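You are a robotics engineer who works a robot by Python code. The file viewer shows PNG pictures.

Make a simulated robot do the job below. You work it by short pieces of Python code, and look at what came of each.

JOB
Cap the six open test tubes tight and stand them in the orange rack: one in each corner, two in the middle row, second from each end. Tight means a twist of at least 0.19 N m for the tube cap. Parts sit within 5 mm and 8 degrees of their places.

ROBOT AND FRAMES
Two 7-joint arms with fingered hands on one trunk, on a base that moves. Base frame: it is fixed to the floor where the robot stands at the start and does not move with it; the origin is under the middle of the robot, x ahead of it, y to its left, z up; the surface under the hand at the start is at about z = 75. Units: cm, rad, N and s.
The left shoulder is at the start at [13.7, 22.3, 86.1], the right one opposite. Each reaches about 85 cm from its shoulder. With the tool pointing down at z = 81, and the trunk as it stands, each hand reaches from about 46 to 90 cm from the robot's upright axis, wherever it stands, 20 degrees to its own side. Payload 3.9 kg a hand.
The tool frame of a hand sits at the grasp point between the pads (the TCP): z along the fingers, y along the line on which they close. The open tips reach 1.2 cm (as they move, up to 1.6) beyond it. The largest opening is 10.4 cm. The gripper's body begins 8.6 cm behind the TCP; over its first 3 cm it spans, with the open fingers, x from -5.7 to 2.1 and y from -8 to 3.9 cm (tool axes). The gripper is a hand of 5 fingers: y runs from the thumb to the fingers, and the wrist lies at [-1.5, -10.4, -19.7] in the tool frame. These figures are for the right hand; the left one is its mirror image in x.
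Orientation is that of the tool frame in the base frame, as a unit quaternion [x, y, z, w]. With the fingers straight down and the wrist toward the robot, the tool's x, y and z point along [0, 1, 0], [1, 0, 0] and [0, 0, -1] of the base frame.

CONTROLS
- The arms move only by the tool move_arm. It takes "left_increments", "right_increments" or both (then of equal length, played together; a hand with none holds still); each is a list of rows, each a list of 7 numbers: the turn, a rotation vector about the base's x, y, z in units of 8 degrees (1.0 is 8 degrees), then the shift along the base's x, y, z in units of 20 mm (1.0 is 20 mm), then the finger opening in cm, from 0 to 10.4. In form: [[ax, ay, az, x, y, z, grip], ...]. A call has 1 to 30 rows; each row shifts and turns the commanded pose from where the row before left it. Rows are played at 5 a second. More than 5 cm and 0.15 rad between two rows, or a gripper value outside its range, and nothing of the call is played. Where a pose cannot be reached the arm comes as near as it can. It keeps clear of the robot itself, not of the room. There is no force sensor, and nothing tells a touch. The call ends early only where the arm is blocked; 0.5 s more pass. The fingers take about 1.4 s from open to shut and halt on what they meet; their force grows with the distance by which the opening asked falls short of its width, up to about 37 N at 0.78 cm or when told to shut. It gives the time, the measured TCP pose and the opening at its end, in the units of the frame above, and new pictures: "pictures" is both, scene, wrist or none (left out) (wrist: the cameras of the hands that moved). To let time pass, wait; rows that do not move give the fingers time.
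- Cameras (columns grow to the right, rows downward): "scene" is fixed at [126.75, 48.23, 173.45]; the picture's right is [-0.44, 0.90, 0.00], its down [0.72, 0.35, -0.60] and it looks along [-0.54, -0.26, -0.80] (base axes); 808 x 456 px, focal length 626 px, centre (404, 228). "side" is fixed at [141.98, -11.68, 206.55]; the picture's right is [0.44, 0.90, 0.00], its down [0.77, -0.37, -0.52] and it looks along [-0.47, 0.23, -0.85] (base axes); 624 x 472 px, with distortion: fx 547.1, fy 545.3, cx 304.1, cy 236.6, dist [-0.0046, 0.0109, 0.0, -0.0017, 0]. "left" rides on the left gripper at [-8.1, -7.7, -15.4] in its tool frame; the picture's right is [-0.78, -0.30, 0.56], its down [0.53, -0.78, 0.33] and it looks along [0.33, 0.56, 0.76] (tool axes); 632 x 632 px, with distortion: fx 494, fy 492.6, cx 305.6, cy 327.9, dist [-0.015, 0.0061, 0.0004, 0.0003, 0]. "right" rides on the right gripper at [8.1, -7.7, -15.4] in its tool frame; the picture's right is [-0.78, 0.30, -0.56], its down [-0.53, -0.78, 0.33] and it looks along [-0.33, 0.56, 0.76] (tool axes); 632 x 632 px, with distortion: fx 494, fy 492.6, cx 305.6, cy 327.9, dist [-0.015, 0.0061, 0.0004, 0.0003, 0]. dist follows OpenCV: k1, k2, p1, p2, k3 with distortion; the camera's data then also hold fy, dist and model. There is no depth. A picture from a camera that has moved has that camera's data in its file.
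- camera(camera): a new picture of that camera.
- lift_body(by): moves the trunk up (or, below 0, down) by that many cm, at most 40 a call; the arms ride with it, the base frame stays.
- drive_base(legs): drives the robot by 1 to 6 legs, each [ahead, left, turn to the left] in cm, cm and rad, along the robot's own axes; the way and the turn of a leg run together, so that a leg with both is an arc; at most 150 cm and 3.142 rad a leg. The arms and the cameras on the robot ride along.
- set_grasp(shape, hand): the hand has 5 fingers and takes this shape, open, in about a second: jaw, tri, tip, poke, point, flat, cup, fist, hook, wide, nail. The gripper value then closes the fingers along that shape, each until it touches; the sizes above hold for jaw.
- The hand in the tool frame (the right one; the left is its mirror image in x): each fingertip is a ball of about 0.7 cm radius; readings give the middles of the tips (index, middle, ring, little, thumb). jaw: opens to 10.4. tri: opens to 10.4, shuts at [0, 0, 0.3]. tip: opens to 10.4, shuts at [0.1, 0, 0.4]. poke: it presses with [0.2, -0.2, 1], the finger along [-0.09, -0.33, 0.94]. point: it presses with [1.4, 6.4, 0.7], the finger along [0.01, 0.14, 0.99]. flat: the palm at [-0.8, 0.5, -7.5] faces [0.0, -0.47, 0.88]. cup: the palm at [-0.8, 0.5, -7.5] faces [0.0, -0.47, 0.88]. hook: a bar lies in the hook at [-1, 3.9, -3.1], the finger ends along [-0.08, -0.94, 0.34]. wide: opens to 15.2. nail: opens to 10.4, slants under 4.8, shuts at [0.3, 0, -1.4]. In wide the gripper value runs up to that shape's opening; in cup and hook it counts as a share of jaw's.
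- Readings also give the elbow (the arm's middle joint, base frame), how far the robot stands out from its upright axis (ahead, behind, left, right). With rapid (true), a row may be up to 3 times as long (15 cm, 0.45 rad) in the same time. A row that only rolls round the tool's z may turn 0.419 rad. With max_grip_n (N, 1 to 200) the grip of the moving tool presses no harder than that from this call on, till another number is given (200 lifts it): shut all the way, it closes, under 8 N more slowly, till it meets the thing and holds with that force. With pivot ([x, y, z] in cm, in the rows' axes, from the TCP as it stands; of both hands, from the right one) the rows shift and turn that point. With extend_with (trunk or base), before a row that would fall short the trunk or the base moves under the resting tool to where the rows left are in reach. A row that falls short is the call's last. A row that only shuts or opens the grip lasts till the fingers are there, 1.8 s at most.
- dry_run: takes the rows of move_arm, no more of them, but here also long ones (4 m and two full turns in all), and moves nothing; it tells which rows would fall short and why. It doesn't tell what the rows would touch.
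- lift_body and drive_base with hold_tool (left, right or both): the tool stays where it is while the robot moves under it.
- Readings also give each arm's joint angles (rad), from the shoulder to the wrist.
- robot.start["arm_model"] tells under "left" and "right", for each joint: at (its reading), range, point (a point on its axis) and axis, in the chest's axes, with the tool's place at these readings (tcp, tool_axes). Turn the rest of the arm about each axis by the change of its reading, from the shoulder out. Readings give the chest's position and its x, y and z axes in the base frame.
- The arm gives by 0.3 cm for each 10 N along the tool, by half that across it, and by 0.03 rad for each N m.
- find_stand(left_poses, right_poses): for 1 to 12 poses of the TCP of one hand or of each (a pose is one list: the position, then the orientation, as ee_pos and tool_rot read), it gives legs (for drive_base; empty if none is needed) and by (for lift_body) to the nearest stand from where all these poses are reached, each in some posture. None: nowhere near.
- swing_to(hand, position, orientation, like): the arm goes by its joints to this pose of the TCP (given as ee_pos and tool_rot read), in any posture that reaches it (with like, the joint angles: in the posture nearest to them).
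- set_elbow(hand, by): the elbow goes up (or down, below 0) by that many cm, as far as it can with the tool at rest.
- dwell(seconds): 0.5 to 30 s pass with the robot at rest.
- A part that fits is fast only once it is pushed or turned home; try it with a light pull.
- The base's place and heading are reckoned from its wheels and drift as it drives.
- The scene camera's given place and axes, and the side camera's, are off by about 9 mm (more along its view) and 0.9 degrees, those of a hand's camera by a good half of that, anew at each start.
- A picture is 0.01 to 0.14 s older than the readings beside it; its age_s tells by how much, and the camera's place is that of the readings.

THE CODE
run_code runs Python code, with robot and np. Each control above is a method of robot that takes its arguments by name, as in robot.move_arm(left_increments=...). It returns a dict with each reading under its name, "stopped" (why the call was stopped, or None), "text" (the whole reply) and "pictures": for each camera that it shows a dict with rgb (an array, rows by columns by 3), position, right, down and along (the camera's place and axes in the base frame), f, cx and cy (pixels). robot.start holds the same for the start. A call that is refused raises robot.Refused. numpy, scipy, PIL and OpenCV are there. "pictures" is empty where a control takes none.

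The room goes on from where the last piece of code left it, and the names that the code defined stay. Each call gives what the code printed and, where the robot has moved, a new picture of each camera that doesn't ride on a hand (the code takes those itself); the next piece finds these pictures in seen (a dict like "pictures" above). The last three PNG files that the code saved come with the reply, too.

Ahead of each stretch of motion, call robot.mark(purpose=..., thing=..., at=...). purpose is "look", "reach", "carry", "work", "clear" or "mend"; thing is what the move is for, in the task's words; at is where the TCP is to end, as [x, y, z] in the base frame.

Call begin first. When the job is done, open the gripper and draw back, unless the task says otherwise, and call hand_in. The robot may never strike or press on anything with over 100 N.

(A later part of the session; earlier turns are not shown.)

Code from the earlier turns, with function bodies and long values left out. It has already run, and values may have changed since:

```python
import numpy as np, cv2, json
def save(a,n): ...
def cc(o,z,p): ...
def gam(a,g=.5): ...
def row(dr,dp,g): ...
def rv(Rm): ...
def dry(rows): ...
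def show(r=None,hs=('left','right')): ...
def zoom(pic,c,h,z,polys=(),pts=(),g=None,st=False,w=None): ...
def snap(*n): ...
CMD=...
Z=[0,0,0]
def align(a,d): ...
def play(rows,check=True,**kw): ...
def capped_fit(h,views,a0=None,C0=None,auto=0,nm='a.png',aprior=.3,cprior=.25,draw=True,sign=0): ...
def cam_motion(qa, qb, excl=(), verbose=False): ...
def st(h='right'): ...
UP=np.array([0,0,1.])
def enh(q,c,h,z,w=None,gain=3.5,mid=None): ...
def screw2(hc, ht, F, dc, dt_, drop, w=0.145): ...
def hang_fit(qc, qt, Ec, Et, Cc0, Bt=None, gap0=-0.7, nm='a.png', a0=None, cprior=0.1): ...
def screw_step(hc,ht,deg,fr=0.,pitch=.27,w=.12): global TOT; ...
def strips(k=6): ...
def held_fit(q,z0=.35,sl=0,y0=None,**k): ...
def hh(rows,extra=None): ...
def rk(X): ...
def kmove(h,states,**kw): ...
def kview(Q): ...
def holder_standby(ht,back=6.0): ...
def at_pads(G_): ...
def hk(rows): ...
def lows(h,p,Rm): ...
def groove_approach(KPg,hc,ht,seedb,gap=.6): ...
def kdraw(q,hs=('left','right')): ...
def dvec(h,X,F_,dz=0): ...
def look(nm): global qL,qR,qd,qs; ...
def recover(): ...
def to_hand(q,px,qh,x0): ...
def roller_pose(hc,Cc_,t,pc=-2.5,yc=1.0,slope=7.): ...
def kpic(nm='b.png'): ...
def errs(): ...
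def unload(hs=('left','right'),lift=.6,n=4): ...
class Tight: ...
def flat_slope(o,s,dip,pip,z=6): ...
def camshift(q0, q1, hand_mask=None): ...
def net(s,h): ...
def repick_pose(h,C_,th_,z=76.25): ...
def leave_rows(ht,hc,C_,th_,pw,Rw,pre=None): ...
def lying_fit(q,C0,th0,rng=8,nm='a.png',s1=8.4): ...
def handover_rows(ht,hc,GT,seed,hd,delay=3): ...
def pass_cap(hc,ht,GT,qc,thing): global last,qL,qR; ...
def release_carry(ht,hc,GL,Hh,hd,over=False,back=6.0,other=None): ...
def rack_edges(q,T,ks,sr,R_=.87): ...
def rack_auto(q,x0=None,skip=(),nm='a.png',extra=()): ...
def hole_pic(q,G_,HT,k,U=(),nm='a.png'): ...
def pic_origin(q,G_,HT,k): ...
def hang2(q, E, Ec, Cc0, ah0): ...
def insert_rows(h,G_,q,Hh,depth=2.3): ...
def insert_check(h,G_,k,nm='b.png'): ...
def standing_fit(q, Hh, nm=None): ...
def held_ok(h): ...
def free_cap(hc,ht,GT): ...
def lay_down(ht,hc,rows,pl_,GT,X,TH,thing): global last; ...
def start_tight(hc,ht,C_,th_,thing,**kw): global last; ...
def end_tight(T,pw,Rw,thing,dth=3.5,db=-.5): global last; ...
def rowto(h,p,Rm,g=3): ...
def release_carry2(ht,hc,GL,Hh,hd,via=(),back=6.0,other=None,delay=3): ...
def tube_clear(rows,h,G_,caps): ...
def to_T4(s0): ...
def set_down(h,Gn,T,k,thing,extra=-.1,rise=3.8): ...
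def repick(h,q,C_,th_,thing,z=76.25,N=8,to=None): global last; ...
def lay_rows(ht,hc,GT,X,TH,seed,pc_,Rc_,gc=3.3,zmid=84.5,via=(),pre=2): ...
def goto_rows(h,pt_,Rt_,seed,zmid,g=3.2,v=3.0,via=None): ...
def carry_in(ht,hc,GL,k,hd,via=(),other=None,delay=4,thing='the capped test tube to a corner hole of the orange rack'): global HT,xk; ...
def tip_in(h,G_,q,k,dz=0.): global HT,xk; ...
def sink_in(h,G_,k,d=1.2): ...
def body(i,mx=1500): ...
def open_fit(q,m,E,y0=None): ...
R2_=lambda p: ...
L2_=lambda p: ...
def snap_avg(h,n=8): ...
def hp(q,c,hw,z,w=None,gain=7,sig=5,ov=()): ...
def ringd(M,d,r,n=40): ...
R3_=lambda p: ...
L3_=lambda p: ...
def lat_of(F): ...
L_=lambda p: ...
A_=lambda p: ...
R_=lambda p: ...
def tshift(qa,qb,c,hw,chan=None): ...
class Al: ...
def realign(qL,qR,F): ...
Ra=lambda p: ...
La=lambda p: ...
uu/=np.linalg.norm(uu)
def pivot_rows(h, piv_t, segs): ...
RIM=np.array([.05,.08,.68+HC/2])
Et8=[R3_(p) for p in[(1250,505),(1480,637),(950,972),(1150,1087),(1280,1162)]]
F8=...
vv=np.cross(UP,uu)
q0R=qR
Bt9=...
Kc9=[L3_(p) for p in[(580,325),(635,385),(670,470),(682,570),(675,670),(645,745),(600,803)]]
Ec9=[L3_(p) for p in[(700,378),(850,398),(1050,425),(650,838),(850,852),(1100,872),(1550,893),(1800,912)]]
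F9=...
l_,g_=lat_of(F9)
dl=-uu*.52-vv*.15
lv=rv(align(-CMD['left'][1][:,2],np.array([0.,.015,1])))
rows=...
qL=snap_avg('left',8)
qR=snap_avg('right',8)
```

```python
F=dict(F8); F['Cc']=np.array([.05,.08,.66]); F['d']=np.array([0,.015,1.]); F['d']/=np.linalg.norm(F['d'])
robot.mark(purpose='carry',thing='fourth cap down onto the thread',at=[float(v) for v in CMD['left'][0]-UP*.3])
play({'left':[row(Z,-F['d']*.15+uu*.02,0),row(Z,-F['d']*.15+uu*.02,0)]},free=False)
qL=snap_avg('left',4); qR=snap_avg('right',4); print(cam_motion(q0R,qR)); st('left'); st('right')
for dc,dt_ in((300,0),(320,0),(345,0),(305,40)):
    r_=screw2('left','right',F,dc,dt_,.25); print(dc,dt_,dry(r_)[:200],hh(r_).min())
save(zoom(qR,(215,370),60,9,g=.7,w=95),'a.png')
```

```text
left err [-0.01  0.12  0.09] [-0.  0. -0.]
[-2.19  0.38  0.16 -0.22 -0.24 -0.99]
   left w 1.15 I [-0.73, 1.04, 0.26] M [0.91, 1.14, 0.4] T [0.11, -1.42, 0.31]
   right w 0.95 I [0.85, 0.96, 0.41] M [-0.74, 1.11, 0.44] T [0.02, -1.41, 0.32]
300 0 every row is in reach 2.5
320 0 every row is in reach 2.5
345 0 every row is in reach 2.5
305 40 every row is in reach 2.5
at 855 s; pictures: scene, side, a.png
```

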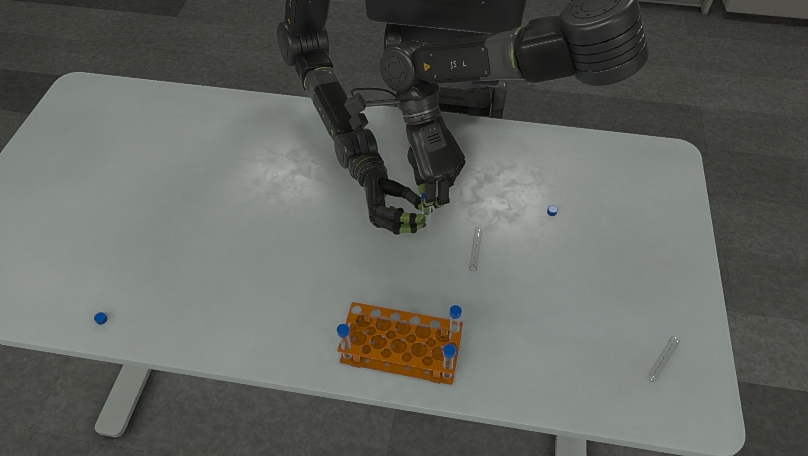

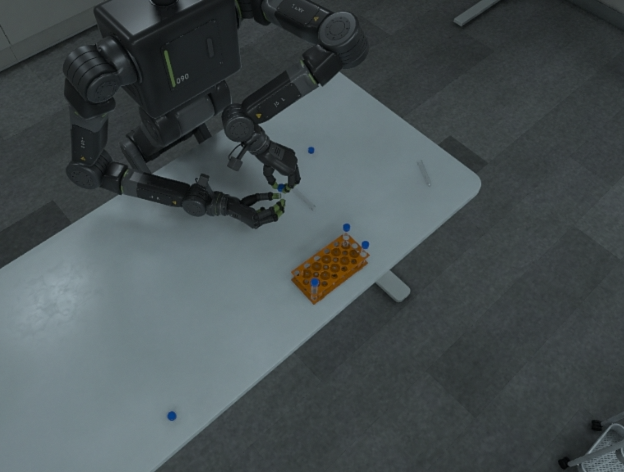

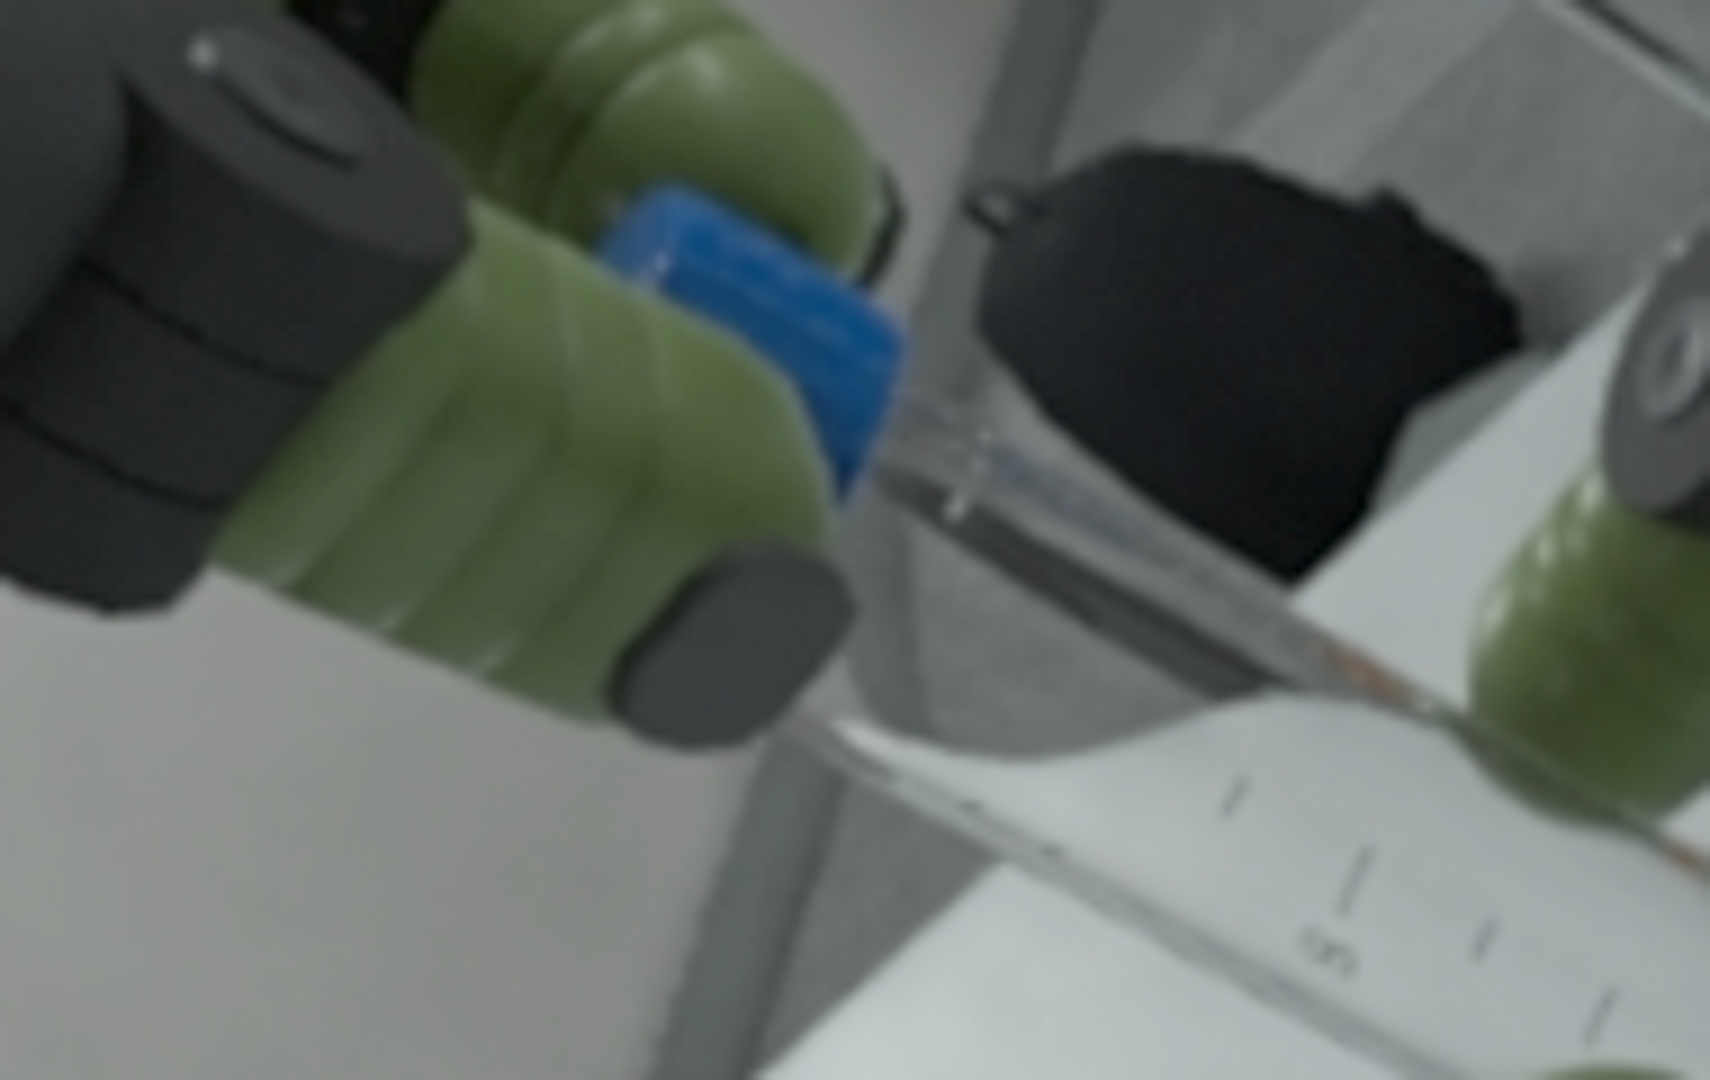

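```python
import inspect
qR=snap('right'); o=held_fit(qR,z0=.5); print({k:v for k,v in o.items() if k in('z','sl','y0')}, list(o.keys()))
show()
save(np.hstack([gam(qR['rgb'],.7)]),'a.png')
```

```text
{'z': np.float64(0.5611434441066192), 'sl': np.float64(0.04105772018993627), 'y0': np.float64(-0.1874999999999999)} ['z', 'sl', 'n', 'M', 'd', 'Mt', 'dt', 'im', 'y0']
t 855.0 stopped None chest [27.18, 9.8, 121.17]
left [63.81 21.97 92.04] x [-0.78  0.62 -0.01] z [-0.   -0.02 -1.  ] hd 51.6 w 1.15 
   q [1.752, 0.096, -2.021, 2.033, 1.182, -1.648, 2.621] elb [56.03, 42.06, 125.34] 
   tips [[-0.73, 1.04, 0.26], [0.91, 1.14, 0.4], [2.53, -0.39, -6.54], [3.62, -0.58, -7.03], [0.11, -1.42, 0.31]]
right [63.74 21.17 86.38] x [ 0.01 -0.02  1.  ] z [0.04 1.   0.02] hd -2.1 w 0.95 
   q [-0.227, 0.307, -0.564, 1.833, -0.01, 0.115, 1.719] elb [33.34, -21.12, 90.09] 
   tips [[0.85, 0.96, 0.41], [-0.74, 1.11, 0.44], [-2.48, -0.42, -6.47], [-3.68, -0.63, -7.07], [0.02, -1.41, 0.32]]
at 855 s; pictures: a.png
```

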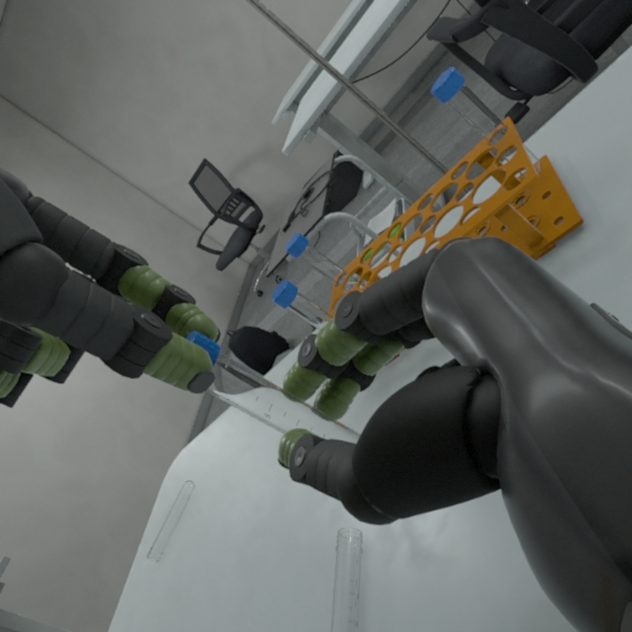

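```python
idx=[]
for i in range(250,400):
    try: b=body(i)
    except Exception as e: continue
    if b and ('screw_step(' in b or 'hang_fit' in b): idx.append(i)
print(idx)
```

```text
[286, 287, 288, 289, 290, 293, 296, 297, 298, 300, 305, 306, 307, 308, 365, 383, 399]
at 855 s; pictures: none, as the robot has not moved
```

```python
for i in [286,287,288,289,290,291,292,293,294,295,296,297,298,299,300,301,302,303,304,305,306,307,308,309]:
    print('---',i); print(body(i,900))
```

```text
:cc((230,320),4,p); R_=lambda p:cc((140,340),4,(p[0]-960,p[1]))
Ec=[R_(p) for p in[(1500,280),(1340,357),(1200,425),(1120,462),(1090,515),(1105,555),(1145,571),(1250,537),(1400,472),(1500,428)]]
Et=[L_(p) for p in[(620,177),(530,252),(440,327),(700,327),(550,430),(400,535),(250,642),(180,689)]]
Bt=[L_(p) for p in[(637,140),(640,175),(655,205),(675,235),(785,70),(810,92)]]
Hf=hang_fit(qR,qL,Ec,Et,np.array([-.02,.12,.6]),Bt,gap0=-.78,cprior=.08)
print([cam_motion(QH[0],q).round(2).tolist() for q in QH[1:]])

--- 291
robot.mark(purpose='mend',thing='third tube slid out of the pinch: grip it anew, deeper',at=[float(v) for v in CMD['left'][0]+CMD['left'][1][:,2]*1.0])
play({'left':[row(Z,Z,3.0)]},free=False)
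qL,qR=snap('left','right'); st('left'); st('right')
save(np.hstack([zoom(qL,(350,420),100,4,g=.7,w=120),enh(qR,(260,440),100,4,w=120,gain=2.2)]),'a.png')

--- 292
save(zoom(qL,(350,460),135,5,g=.7,w=110),'a.png')
save(enh(qR,(225,430),60,7,w=130,gain=2.2),'b.png')

--- 293
L_=lambda p:cc((240,325),5,p); R_=lambda p:cc((95,370),7,p)
Ec=[R_(p) for p in[(1270,208),(1000,260),(700,313),(400,368),(250,395),(180,440),(152,505),(180,575),(260,609),(550,572),(900,521),(1280,470)]]
Et=[L_(p) for p in[(700,280),(620,440),(530,612),(360,935),(300,1065),(296,1130),(335,1178),(380,1192),(430,1175),(520,1035),(700,732),(870,430)]]
Bt=[L_(p) for p in[(705,238),(725,190),(748,155),(725,272),(760,298),(785,315),(895,113),(940,140)]]
Hf=hang_fit(qR,qL,Ec,Et,np.array([.1,.1,.7]),Bt,gap0=-.75,cprior=.2)
print(np.degrees(np.arccos(-Hf['ac'][2])),last['right_fingertips'][:2],last['right_fingertips'][4])

--- 294
pl,Rl=CMD['left']; pm,Rm_=qL['tool']; a=Hf['a']
Mcmd=pl+Rl@Hf['Mt']; ac=Rl@Hf['dt']
<def seg_d>
TIP=np.array([[-.96,2.3,.38],[.86,2.4,.39],[-.09,-2.5,.26],[-.96,3.,-1.3],[.86,3.,-1.3],[0,-3.3,-1.5]])
for az in(-20,-10,0,10,20):
    Rg=rotm(ac,np.radians(az))@align(-Rl[:,0],ac)@Rl; pg=Mcmd-ac*5.0-Rg@np.array([0,-.1,.2])
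    rows,S=plan(v=1.0,w=.08,smooth=1,left=[(pg-Rg[:,2]*2.3,Rg,3.4),(pg,Rg,3.4)])
    T=traj('left',rows); cl=[min(seg_d(p+R_2@t,Mcmd,ac) for t in TIP)-1.48 for p,R_2 in T]
    print(az,len(rows['left']),np.round(pg,1),np.round(Rg[:,2],2),'low %.1f'%lowest('left',S['left']),'wrist',np.round(pg+Rg@[1.5,-10.4,-19.7],1),'min clear %.2f'%min(cl),dry(rows)[:100])
    if az==0: print(np.round(cl,2))

--- 295
pr,Rr=CMD['right']; piv=pr+Rr@Hf['Cc']; dR=align(Hf['a'],UP*1.); v=rv(dR)
sp=np.array([.2,.5,.8,1,1,1,1,1,.8,.5,.2]); sp/=sp.sum(); A=[]; p_=pr
for s_ in sp:
    p2=piv+ex(v*s_)@(p_-piv); A.append(row(v*s_,p2-p_,0)); p_=p2
dl=Rl@np.array([0,-.4,-1.7]); B=[row(Z,dl*f,3.0) for f in(.2,.35,.3,.15)]
rows=pad({'right':A,'left':B},{'right':2}); print(dry(rows))
play(rows,free=False)
qL,qR=snap('left','right'); st('left'); st('right')
save(zoom(qL,(340,420),110,5,g=.7,w=160),'a.png')
save(enh(qR,(225,430),60,7,w=130,gain=2.2),'b.png')

--- 296
L_=lambda p:cc((180,310),5,p)
Ec=[R_(p) for p in[(1120,237),(700,312),(400,366),(240,395),(170,440),(137,515),(170,588),(250,617),(550,576),(850,530),(1280,470)]]
Et=[L_(p) for p in[(420,708),(600,603),(800,483),(1000,362),(1100,300),(810,690),(1000,585),(1180,485)]]
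Bt=[L_(p) for p in[(1112,270),(1150,238),(1188,213),(1117,312),(1145,360),(1175,403),(1315,268),(1340,318)]]
Hf=hang_fit(qR,qL,Ec,Et,Hf['Cc'],Bt,gap0=-.8,cprior=.1)
pl,Rl=CMD['left']; Mcmd=pl+Rl@Hf['Mt']; ac=Rl@Hf['dt']
Rg=align(-Rl[:,0],ac)@Rl; pg=Mcmd-ac*5.05-Rg@np.array([0,-.12,.15]); print(Rl.T@(pg-pl),np.degrees(rv(Rg@Rl.T)))
rows,S=plan(v=.8,w=.08,smooth=1,left=[(pg,Rg,3.0)])
TIP=np.array([[-.96,2.1,.38],[.86,2.2,.39],[-.09,-2.32,.26]])
cl=[min(seg_d(p+R_2@t,Mcmd,ac) for t in TIP)-1.48 for p,R_2 in traj('left',rows)]; print(np.round(cl,2))
if min(cl)>.3:
    play(rows,free=False); qL,qR=snap('left','right')
    o=held_
--- 297
L_=lambda p:cc((250,320),5,p)
Et=[L_(p) for p in[(50,513),(250,386),(450,260),(640,133),(150,680),(350,560),(560,432),(760,312)]]
Bt=[L_(p) for p in[(657,100),(690,68),(740,35),(668,140),(695,185),(722,225),(870,75),(888,115)]]
Hf2=hang_fit(qR,qL,Ec,Et,Hf['Cc'],Bt,gap0=-.85,cprior=.05)
save(zoom(qR,(215,430),80,7,tips_seen(qR,'left'),w=100,g=.7),'b.png')

--- 298
R3_=lambda p:cc((115,350),7,p)
Ec=[R3_(p) for p in[(1110,338),(850,373),(600,408),(280,455),(80,485),(25,525),(-1,595),(30,675),(100,706),(400,677),(750,640)]]
Hf2=hang_fit(qR,qL,Ec,Et,Hf['Cc'],Bt,gap0=-.85,cprior=.08)

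--- 299
pl,Rl=CMD['left']
play({'left':[row(Z,Rl@np.array([0,-.14,-.24]),2.3)]},free=False)
play({'left':[row(Z,Z,0)]},free=False,max_grip_n=7); last=robot.dwell(seconds=.6); st('left'); st('right')
qL,qR=snap('left','right'); o=held_fit(qL,z0=.25); print(o['z'],o['sl'])
save(np.hstack([zoom(qL,(360,400),80,5,tube_outline(camO(qL),o['M'],o['d'],r=.78)[:1],g=.7,w=100),zoom(qR,(215,430),80,5,w=100,g=.7)]),'b.png')

--- 300
<def held_fit>
R3_=lambda p:cc((115,350),5,(p[0]-1000,p[1])); L_=lambda p:cc((260,320),5,p)
Ec=[R3_(p) for p in[(1790,250),(1600,288),(1470,313),(1200,365),(1060,395),(1015,425),(1001,475),(1020,525),(1075,551),(1300,513),(1600,468),(1820,432)]]
Et=[L_(p) for p in[(20,485),(220,362),(420,240),(600,122),(340,512),(500,425),(690,315)]]
Bt=[L_(p) for p in[(611,95),(650,58),(700,28),(622,135),(650,185),(678,228),(835,85),(851,122)]]
Hf2=hang_fit(qR,qL,Ec,Et,Hf['Cc'],Bt,gap0=-.85,cprior=.08)
pl,Rl=CMD['left']; pr,Rr=CMD['right']
Cn=pl+Rl@(Hf2['Mt']+Hf2['dt']*(HC/2+Hf2['gap'])); an=Rl@Hf2['dt']; print(Cn,an)
Rn=align(UP*1.,an)@Rdown(RB[2]-np.radians(170))
Rmid=ex(rv(Rn@Rr.T)*.45)@Rr
p1=pr-Rr[:,2]*1.3
r1,S=plan(start={'right':(p1,Rr)},v=1.3,w=.13,smooth=1,right=[(Cn+an*3.0-Rr[:,2]*.4,Rmid,3.3),(Cn+an*2.7,Rn,3.3)])
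rows={'right':[row(Z,(p1-pr)*f,3.3) for f in(.05,.35,.6)]+[r[:6]+[3.3] for r in r
--- 301
robot.mark(purpose='mend',thing='third cap: grip it anew, level',at=[float(v) for v in Cn+an*.5])
play(rows,free=False); st('left'); st('right')
qL,qR=snap('left','right'); o=held_fit(qL,z0=.3); print(o['z'],o['sl'],last['right_joint angles'])
print(src('capped_fit'))
G=capped_fit('left',[(qL,None),(qR,None)],a0=[1,0,0],C0=[-4.72,-.05,.35],cprior=.3,aprior=.05,auto=2)

--- 302
<def take_cap>
c,G2=take_cap('right','left',G,qR,zc=.45,purpose='mend',thing='third cap: grip it anew, level')

--- 303
print(src('blue_pts'))
_bp=blue_pts
<def blue_pts>
qL,qR=snap('left','right')
G2=capped_fit('left',[(qL,None),(qR,None)],a0=G['ah'],C0=G['Cc'],cprior=.15,aprior=.03,auto=2)
p_,R_2=qR['tool']; print('cap in the taking hand',R_2.T@(G2['C']-p_-G2['off']),R_2.T@G2['a']); st('left'); st('right')
o=held_fit(qL,z0=.3,sl=.1); print(o['z'],o['sl'],o['y0']); print(qR['tool'][0]-CMD['right'][0])

--- 304
<def recentre>
c,G3=recentre('right','left',G2,qR)

--- 305
play({'right':[row(Z,Z,0)]},free=False,max_grip_n=13); last=robot.dwell(seconds=.5); st('left'); st('right')
qL,qR=snap('left','right'); o=held_fit(qL,z0=.1,sl=.03); print(o['z'],o['sl'])
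G4_=capped_fit('right',[(qR,None),(qL,None)],a0=[0,0,1],C0=[-.05,.15,.56],cprior=.15,aprior=.04,auto=2)
F=dict(F); F['d']=G4_['a']; F['Cc']=np.array([-.02,.1,.58]); F['Mt']=o['Mt']; F['dt']=o['dt']
robot.mark(purpose='work',thing='screw the third cap on',at=[float(v) for v in CMD['right'][0]])
TOT=0; QH=[qL]; HO=[o]
if -.3<o['z']<.5:
    screw_step('right','left',18,w=.1); print(roll_est(QH[0],HO[0],QH[-1],HO[-1]))
    save(strips(),'b.png')

--- 306
screw_step('right','left',20,w=.1); save(strips(),'b.png')

--- 307
screw_step('right','left',55,w=.12); save(strips(),'b.png')

--- 308
screw_step('right','left',22,w=.1); save(strips(),'b.png'); print(last['right_joint angles'])

--- 309
for n in ['gauge','pose3','knuckle_poses','wedge_more','frame','unw3','lying_fit','tube_R','lin']:
    try: print(src(n))
    except Exception as e: print(n,e)
for k in range(100,250):
    s=''.join(linecache.getlines(f'code{k}'))
    if 'class Gauge' in s and 'print(' in s and k<200: print('#G',k,s[:2600]); break
for q in (qBL,qBR,qCL,qCR,qDL,qDR,qEL,qER): h=q['name']; print(q['state']['time'],h,q['tool'][0],q['state'][h+'_joint angles'])
at 855 s; pictures: none, as the robot has not moved
```

```python
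TOT=0; QH=[qR]; HO=[o]
robot.mark(purpose='work',thing='screw the fourth cap on',at=[float(v) for v in CMD['left'][0]])
q=screw_step('left','right',55,pitch=.1,w=.11); print(cam_motion(QH[0],q).round(2)); st('left'); st('right')
qL=snap('left')
save(strips(),'b.png')
save(np.hstack([zoom(q,(250,385),70,6,g=.7,w=100),zoom(qL,(400,440),70,6,g=.7,w=60)]),'a.png')
```

```text
left err [ 0.06  0.13 -0.08] [ 0.  0. -0.]
55 z 1.76 slope -0.08 tips [[0.51, 0.34], [0.48, 0.23], [-0.61, 0.19]] q [0.675, -1.143, 1.855]
[ 1.9  -0.6  -0.37  0.35  0.37  0.9 ]
   left w 1.14 I [-0.87, 1.04, 0.33] M [0.87, 1.12, 0.31] T [0.04, -1.54, 0.29]
   right w 0.23 I [0.79, 0.51, 0.34] M [-0.96, 0.48, 0.23] T [-0.03, -0.61, 0.19]
at 858 s; pictures: scene, side, b.png, a.png
```

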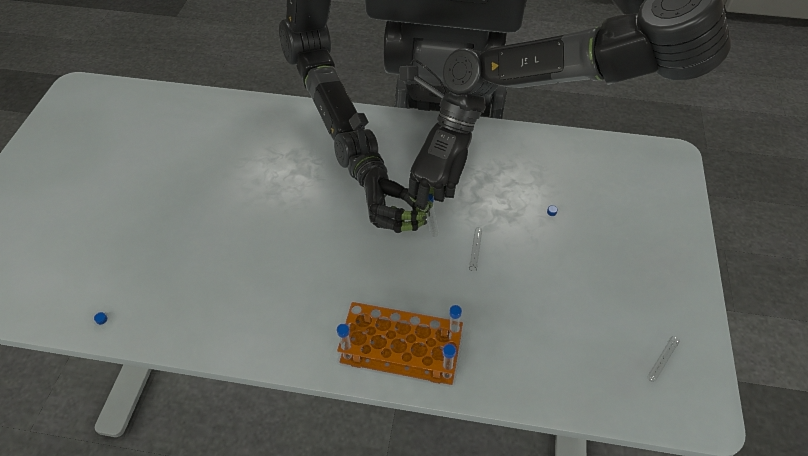

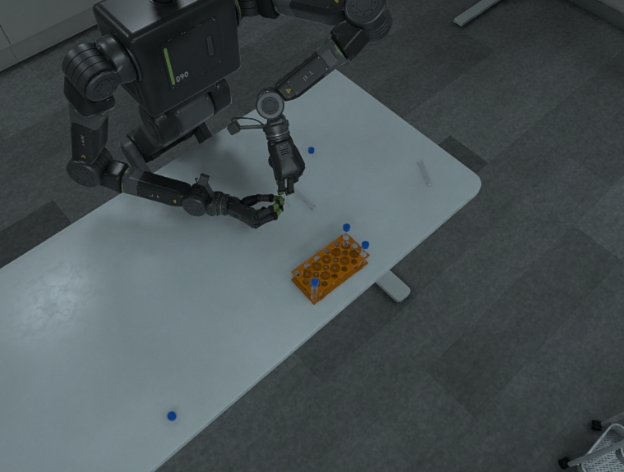

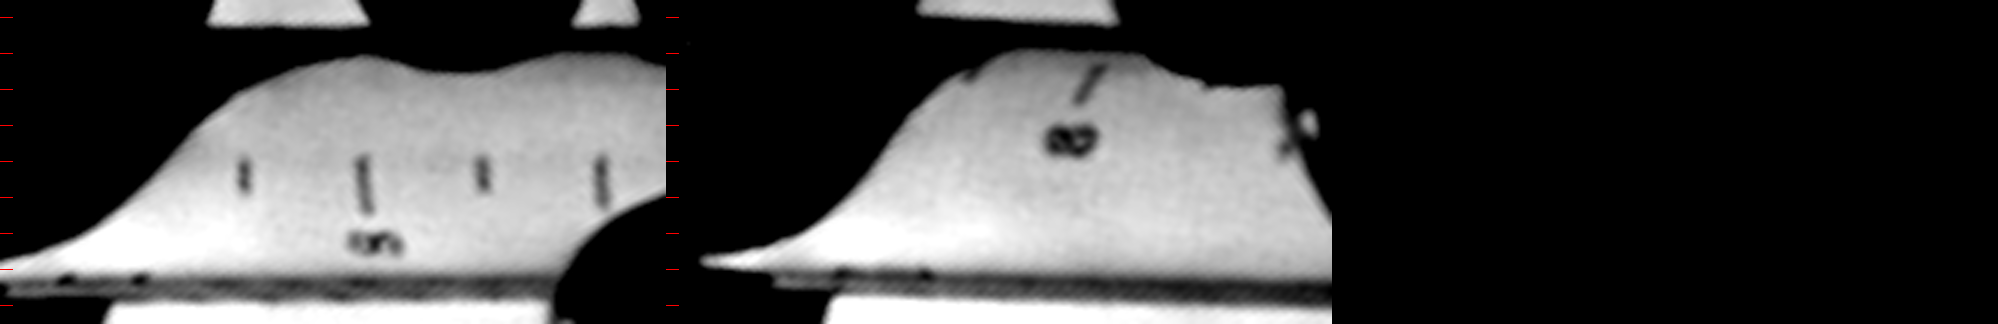

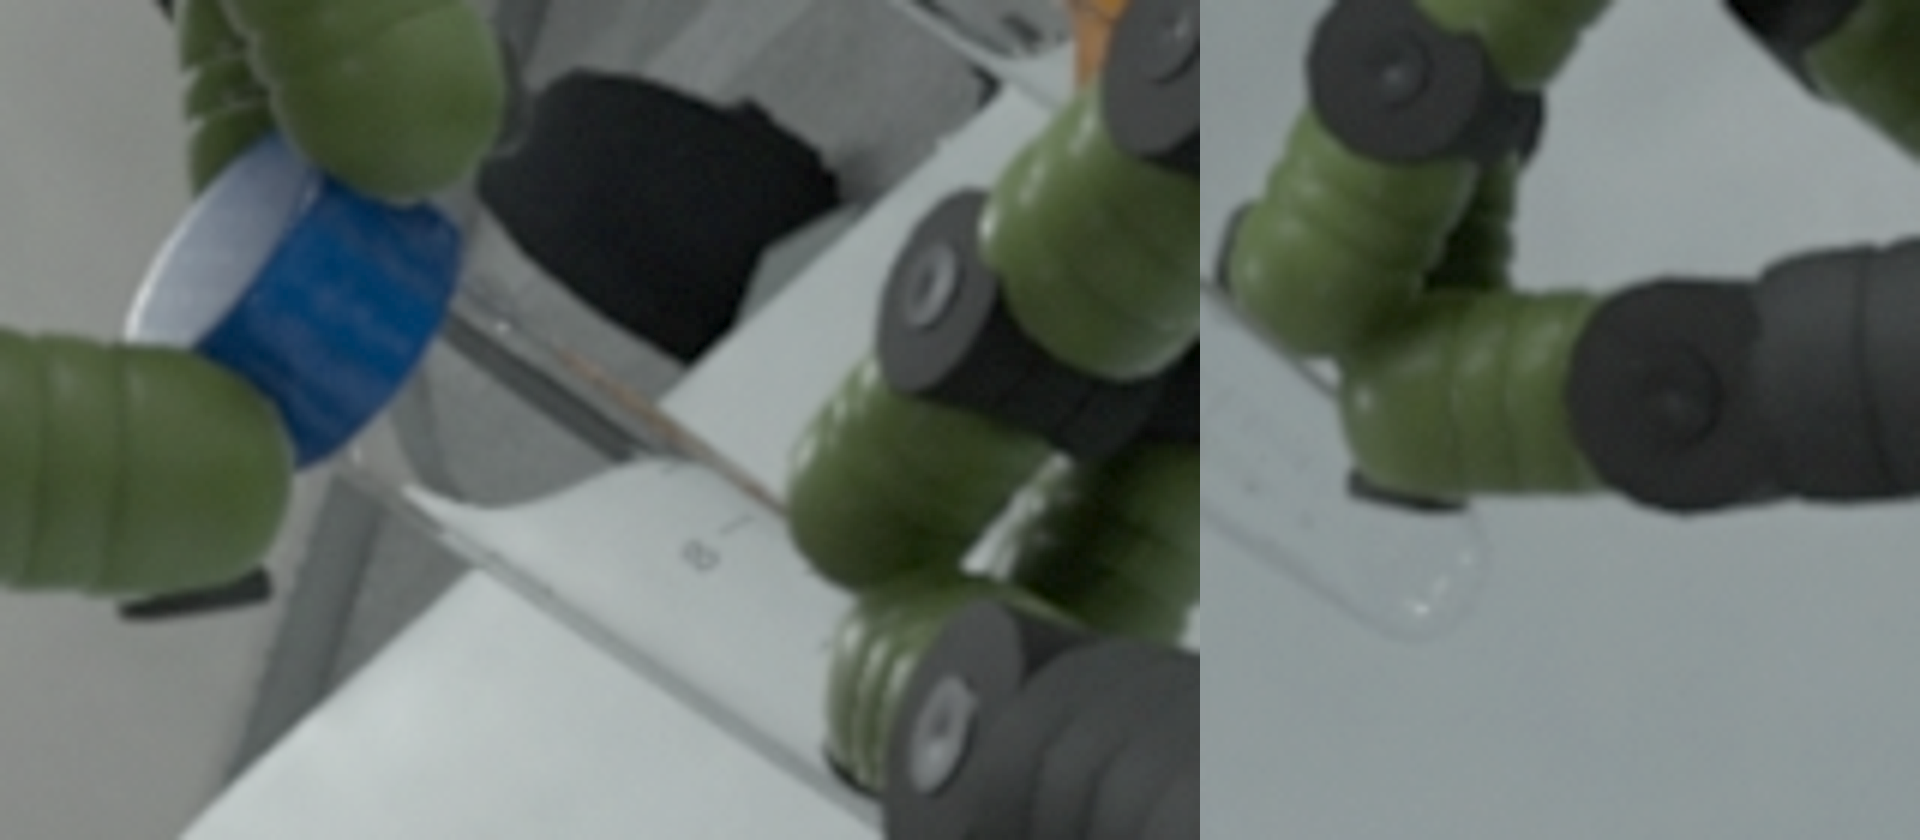

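```python
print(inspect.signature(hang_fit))
robot.mark(purpose='mend',thing='fourth tube slid out of the pinch: grip it anew, deeper',at=[float(v) for v in CMD['right'][0]+CMD['right'][1][:,2]*1.3])
play({'right':[row(Z,Z,3.0)]},free=False)
qL=snap_avg('left',6); qR=snap_avg('right',6); st('left'); st('right')
save(zoom(qR,(280,410),90,6,g=.7,w=140),'a.png')
save(enh(qL,(360,430),90,6,w=130,gain=2.2),'b.png')
```

```text
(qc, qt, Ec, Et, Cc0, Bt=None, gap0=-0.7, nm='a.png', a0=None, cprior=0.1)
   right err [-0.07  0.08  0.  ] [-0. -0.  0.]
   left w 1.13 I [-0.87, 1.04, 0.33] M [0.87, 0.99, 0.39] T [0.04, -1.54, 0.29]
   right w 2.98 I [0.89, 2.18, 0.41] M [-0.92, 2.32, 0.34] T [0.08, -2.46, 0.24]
at 859 s; pictures: scene, side, a.png, b.png
```

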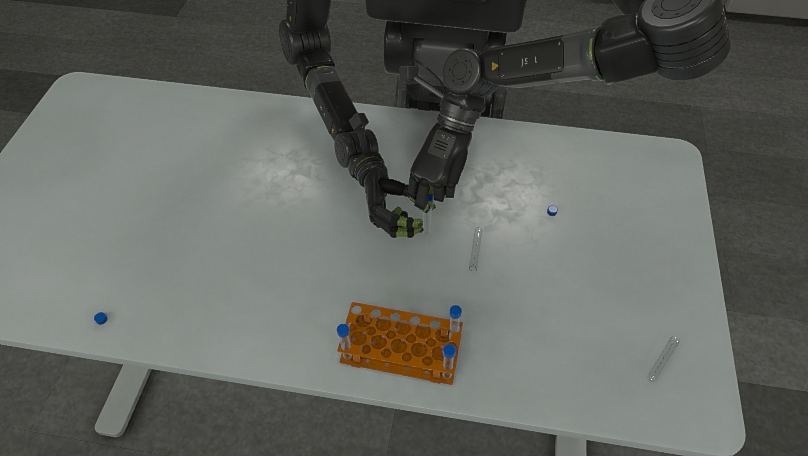

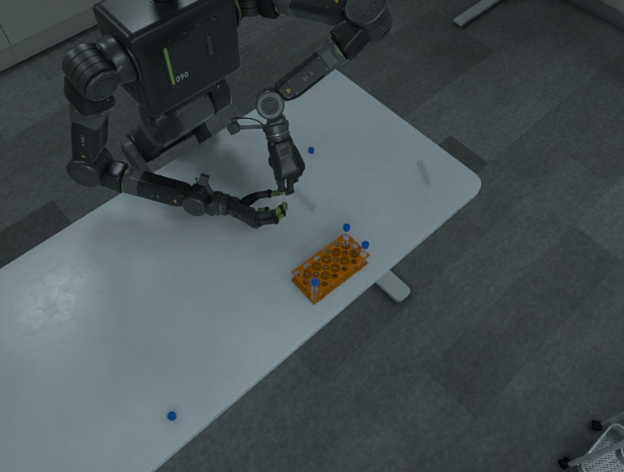

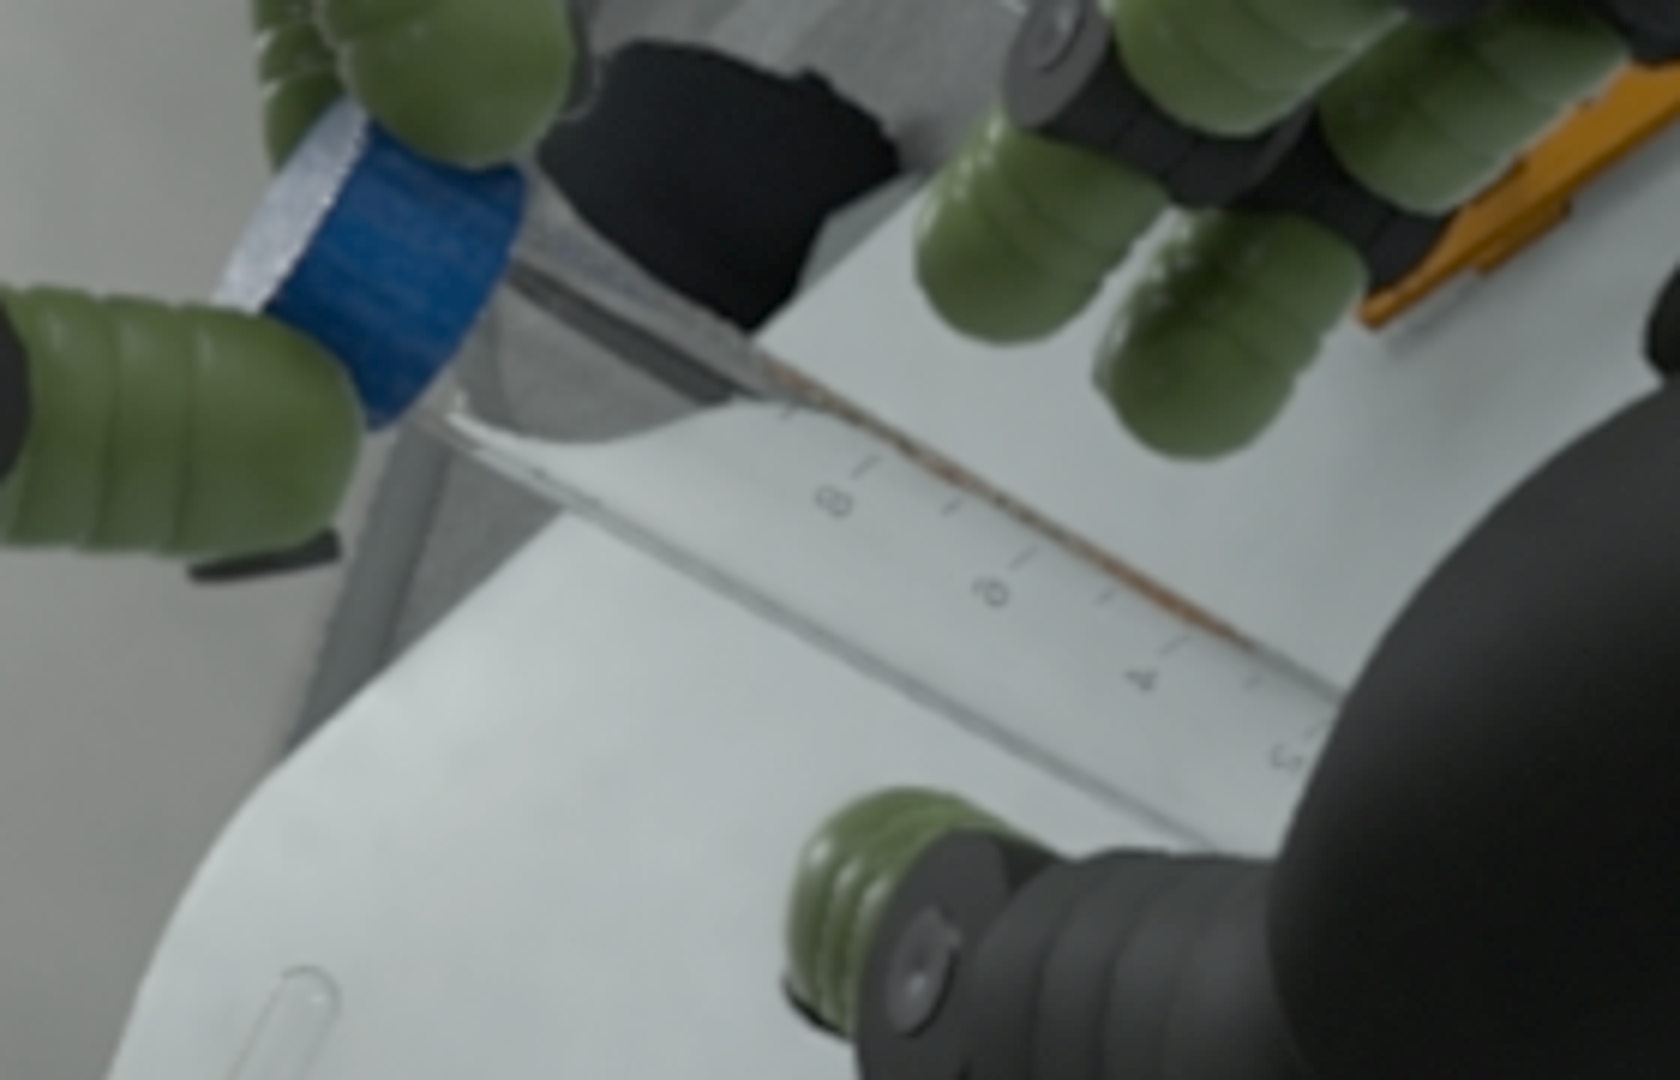

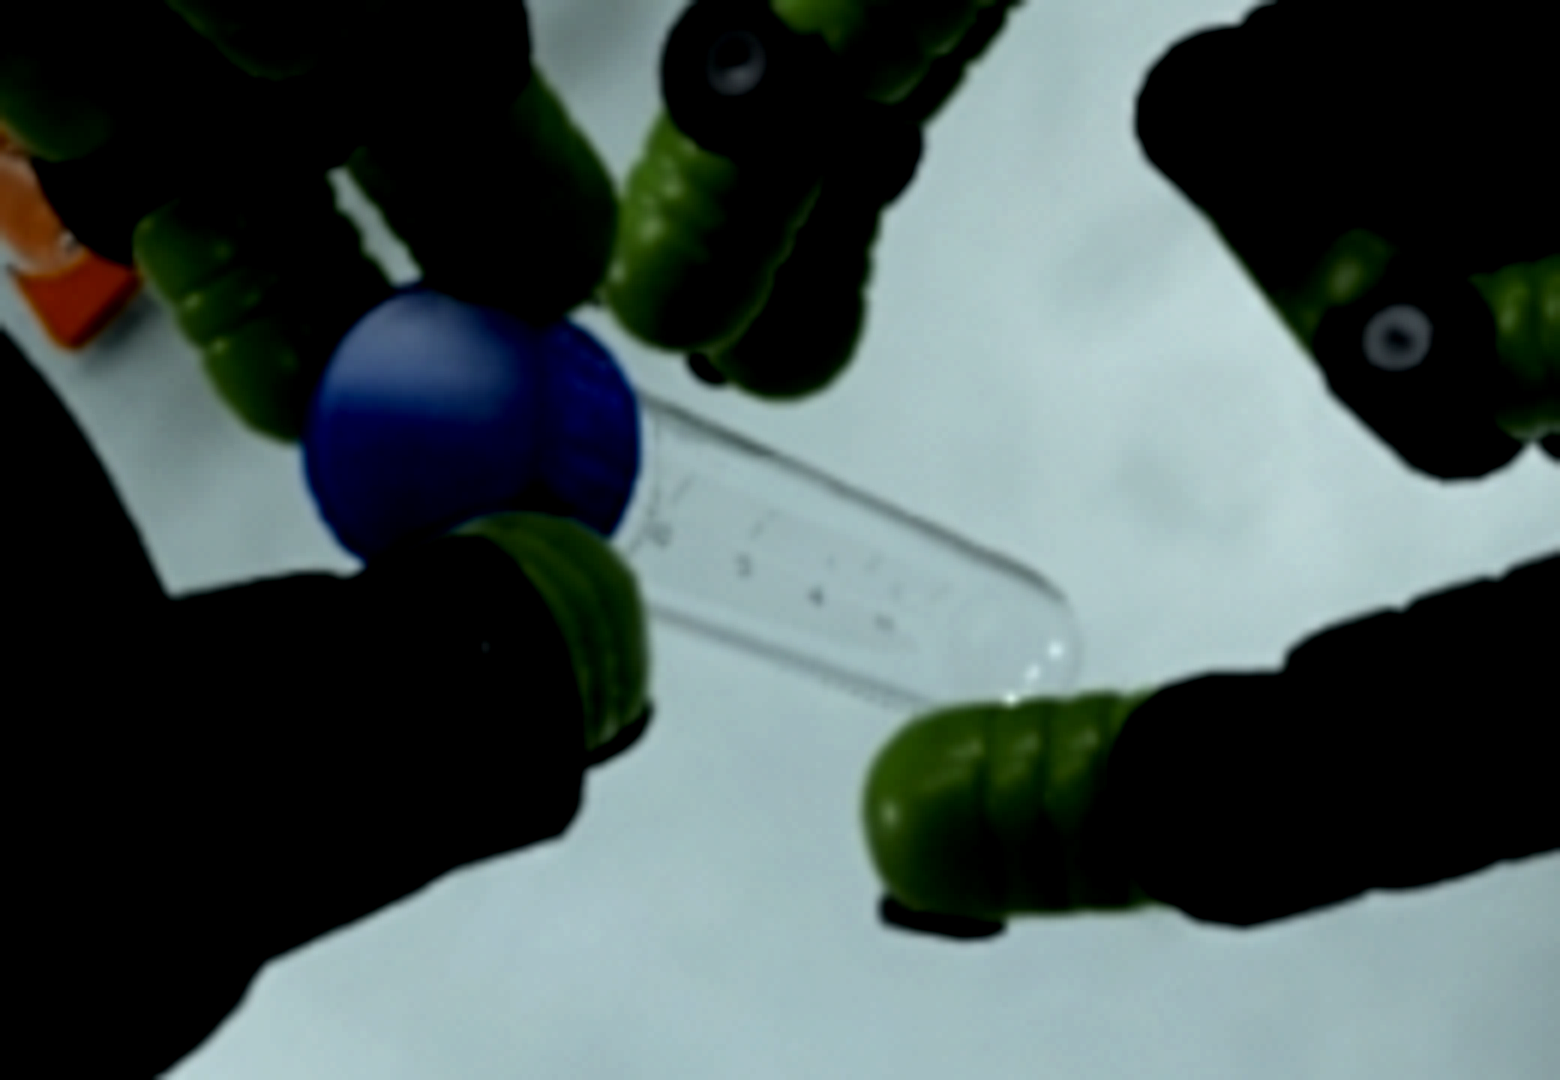

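```python
R_=lambda p:cc((140,320),6,p); L_=lambda p:cc((230,340),6,p)
Et=[R_(p) for p in[(780,358),(900,430),(1050,520),(1200,606),(1335,688),(565,516),(700,590),(850,672),(1000,752),(1160,838)]]
Ec=[L_(p) for p in[(660,397),(800,457),(950,527),(1040,570),(1070,610),(1084,650),(665,622),(780,662),(900,705)]]
Bt=[R_(p) for p in[(213,300),(240,245),(280,175),(320,125),(524,185),(522,215),(490,300),(440,385),(385,430)]]
Hf=hang_fit(qL,qR,Ec,Et,np.array([.05,.08,.66]),Bt,gap0=-.6,cprior=.12)
print({k:np.round(v,3) for k,v in Hf.items() if np.size(v)<5 and not isinstance(v,dict)})
```

```text
cap [63.91 22.05 91.22] a [-0.02 -0.02  1.  ] gap -0.52 in cap hand [0.09 0.14 0.71] [-0.04 -0.02 -1.  ] 
in holder: mouth [ 4.72 -0.11  0.87] [ 1.   -0.03 -0.01] axis at x=0 [0.   0.03 0.91] off [ 0.13 -0.06 -0.07] cost 7.7/78
{'C': array([63.91, 22.05, 91.22]), 'a': array([-0.02, -0.02,  1.  ]), 'd': array([-0.02, -0.02,  1.  ]), 'M': array([63.91, 22.05, 91.19]), 'gap': np.float64(-0.518), 'Cc': array([0.09, 0.14, 0.71]), 'ac': array([-0.04, -0.02, -1.  ]), 'off': array([ 0.13, -0.06, -0.07]), 'Mt': array([ 4.72, -0.11,  0.87]), 'dt': array([ 1.  , -0.03, -0.01]), 'X0': array([0.  , 0.03, 0.91])}
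at 859 s; pictures: a.png
```

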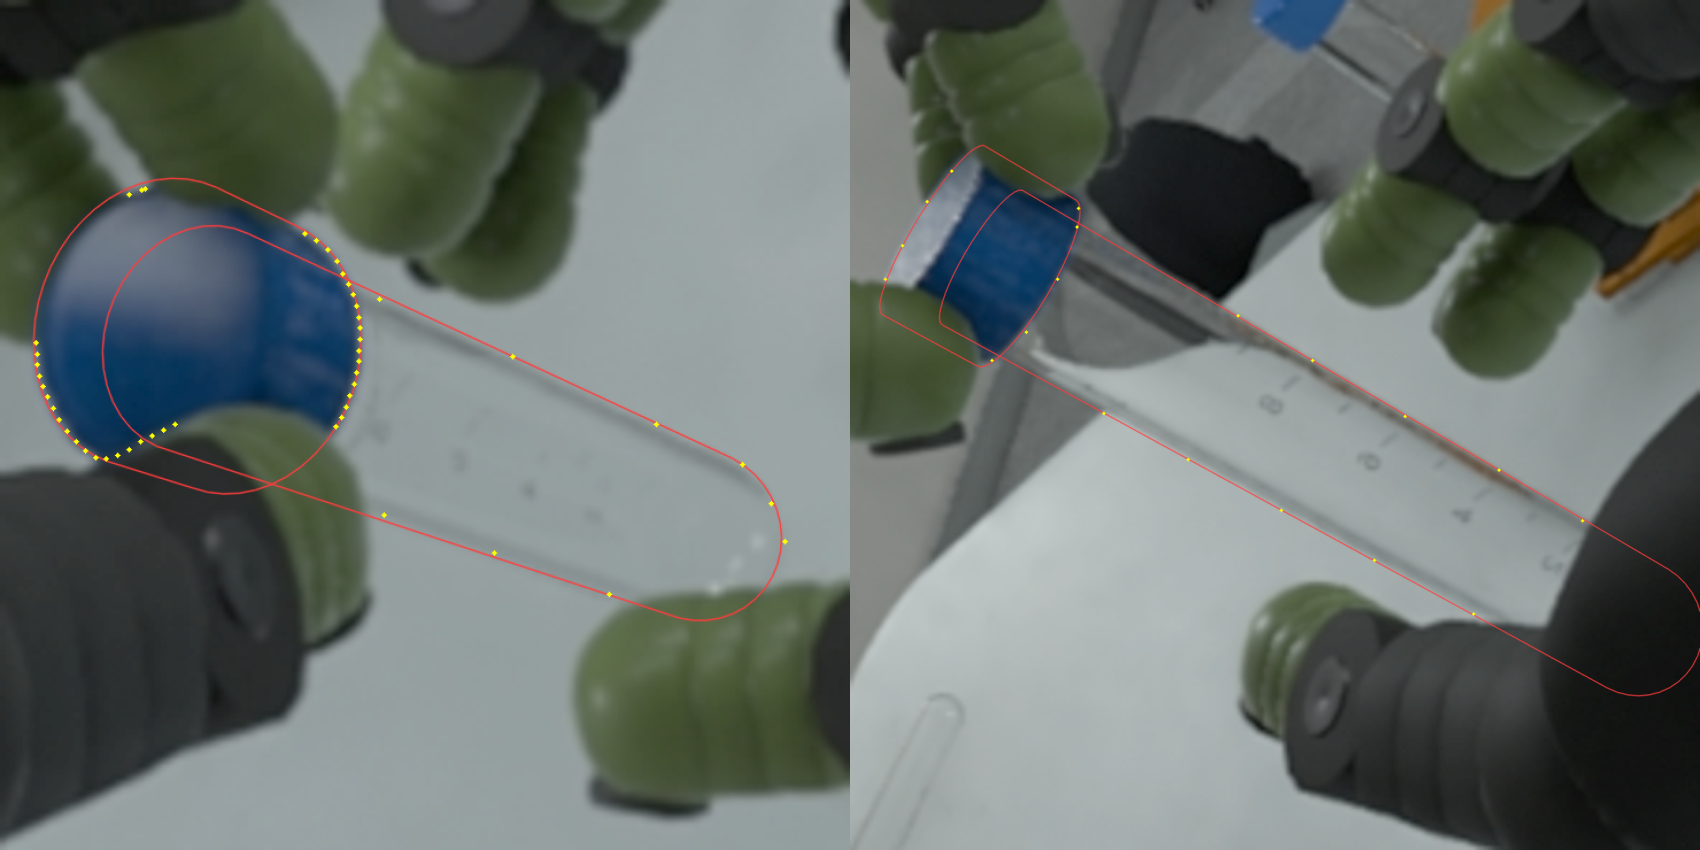

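```python
pr,Rr=CMD['right']; ac=Rr@Hf['dt']; X0=pr+Rr@Hf['X0']
Rg=align(Rr[:,0],ac)@Rr; pg=X0-ac*.2-Rg@np.array([0,-.12,.17]); d_=pg-pr; v=rv(Rg@Rr.T); print(Rr.T@d_,np.degrees(v))
play({'right':[row(v*f,d_*f,3.0) for f in(.3,.45,.25)]},free=False)
qL=snap_avg('left',4); qR=snap_avg('right',4); st('right')
G=capped_fit('left',[(qL,None),(qR,None)],a0=-Hf['ac'],C0=Hf['Cc'],cprior=.1,aprior=.03,auto=2)
p_,R_2=qR['tool']; c=R_2.T@(G['C']-p_-G['off']); a=R_2.T@G['a']; print('tube at the pads',c-a*c[0]/a[0],'cap',c,'axis',a)
```

```text
[-0.2   0.16  0.74] [ 0.32 -1.67 -0.04]
   right err [-0.02  0.05  0.05] [0. 0. 0.]
   right w 3.09 I [0.89, 2.18, 0.41] M [-0.95, 2.18, 0.3] T [0.0, -2.25, 0.27]
cap in hand [0.06 0.11 0.67] axis in hand [0.02 0.01 1.  ] sd [0.04 0.04 0.07 0.   0.  ] 
  C [63.88 22.05 91.26] a [-0.01 -0.01  1.  ] (0.6 deg off vertical) bottom [63.95 22.11 81.86] off [ 0.2   0.04 -0.05 -0.38  0.32] cost 16.5/110
tube at the pads [ 0.   -0.29 -0.01] cap [ 4.92 -0.25  0.11] axis [1.   0.01 0.02]
at 860 s; pictures: scene, side, a.png
```

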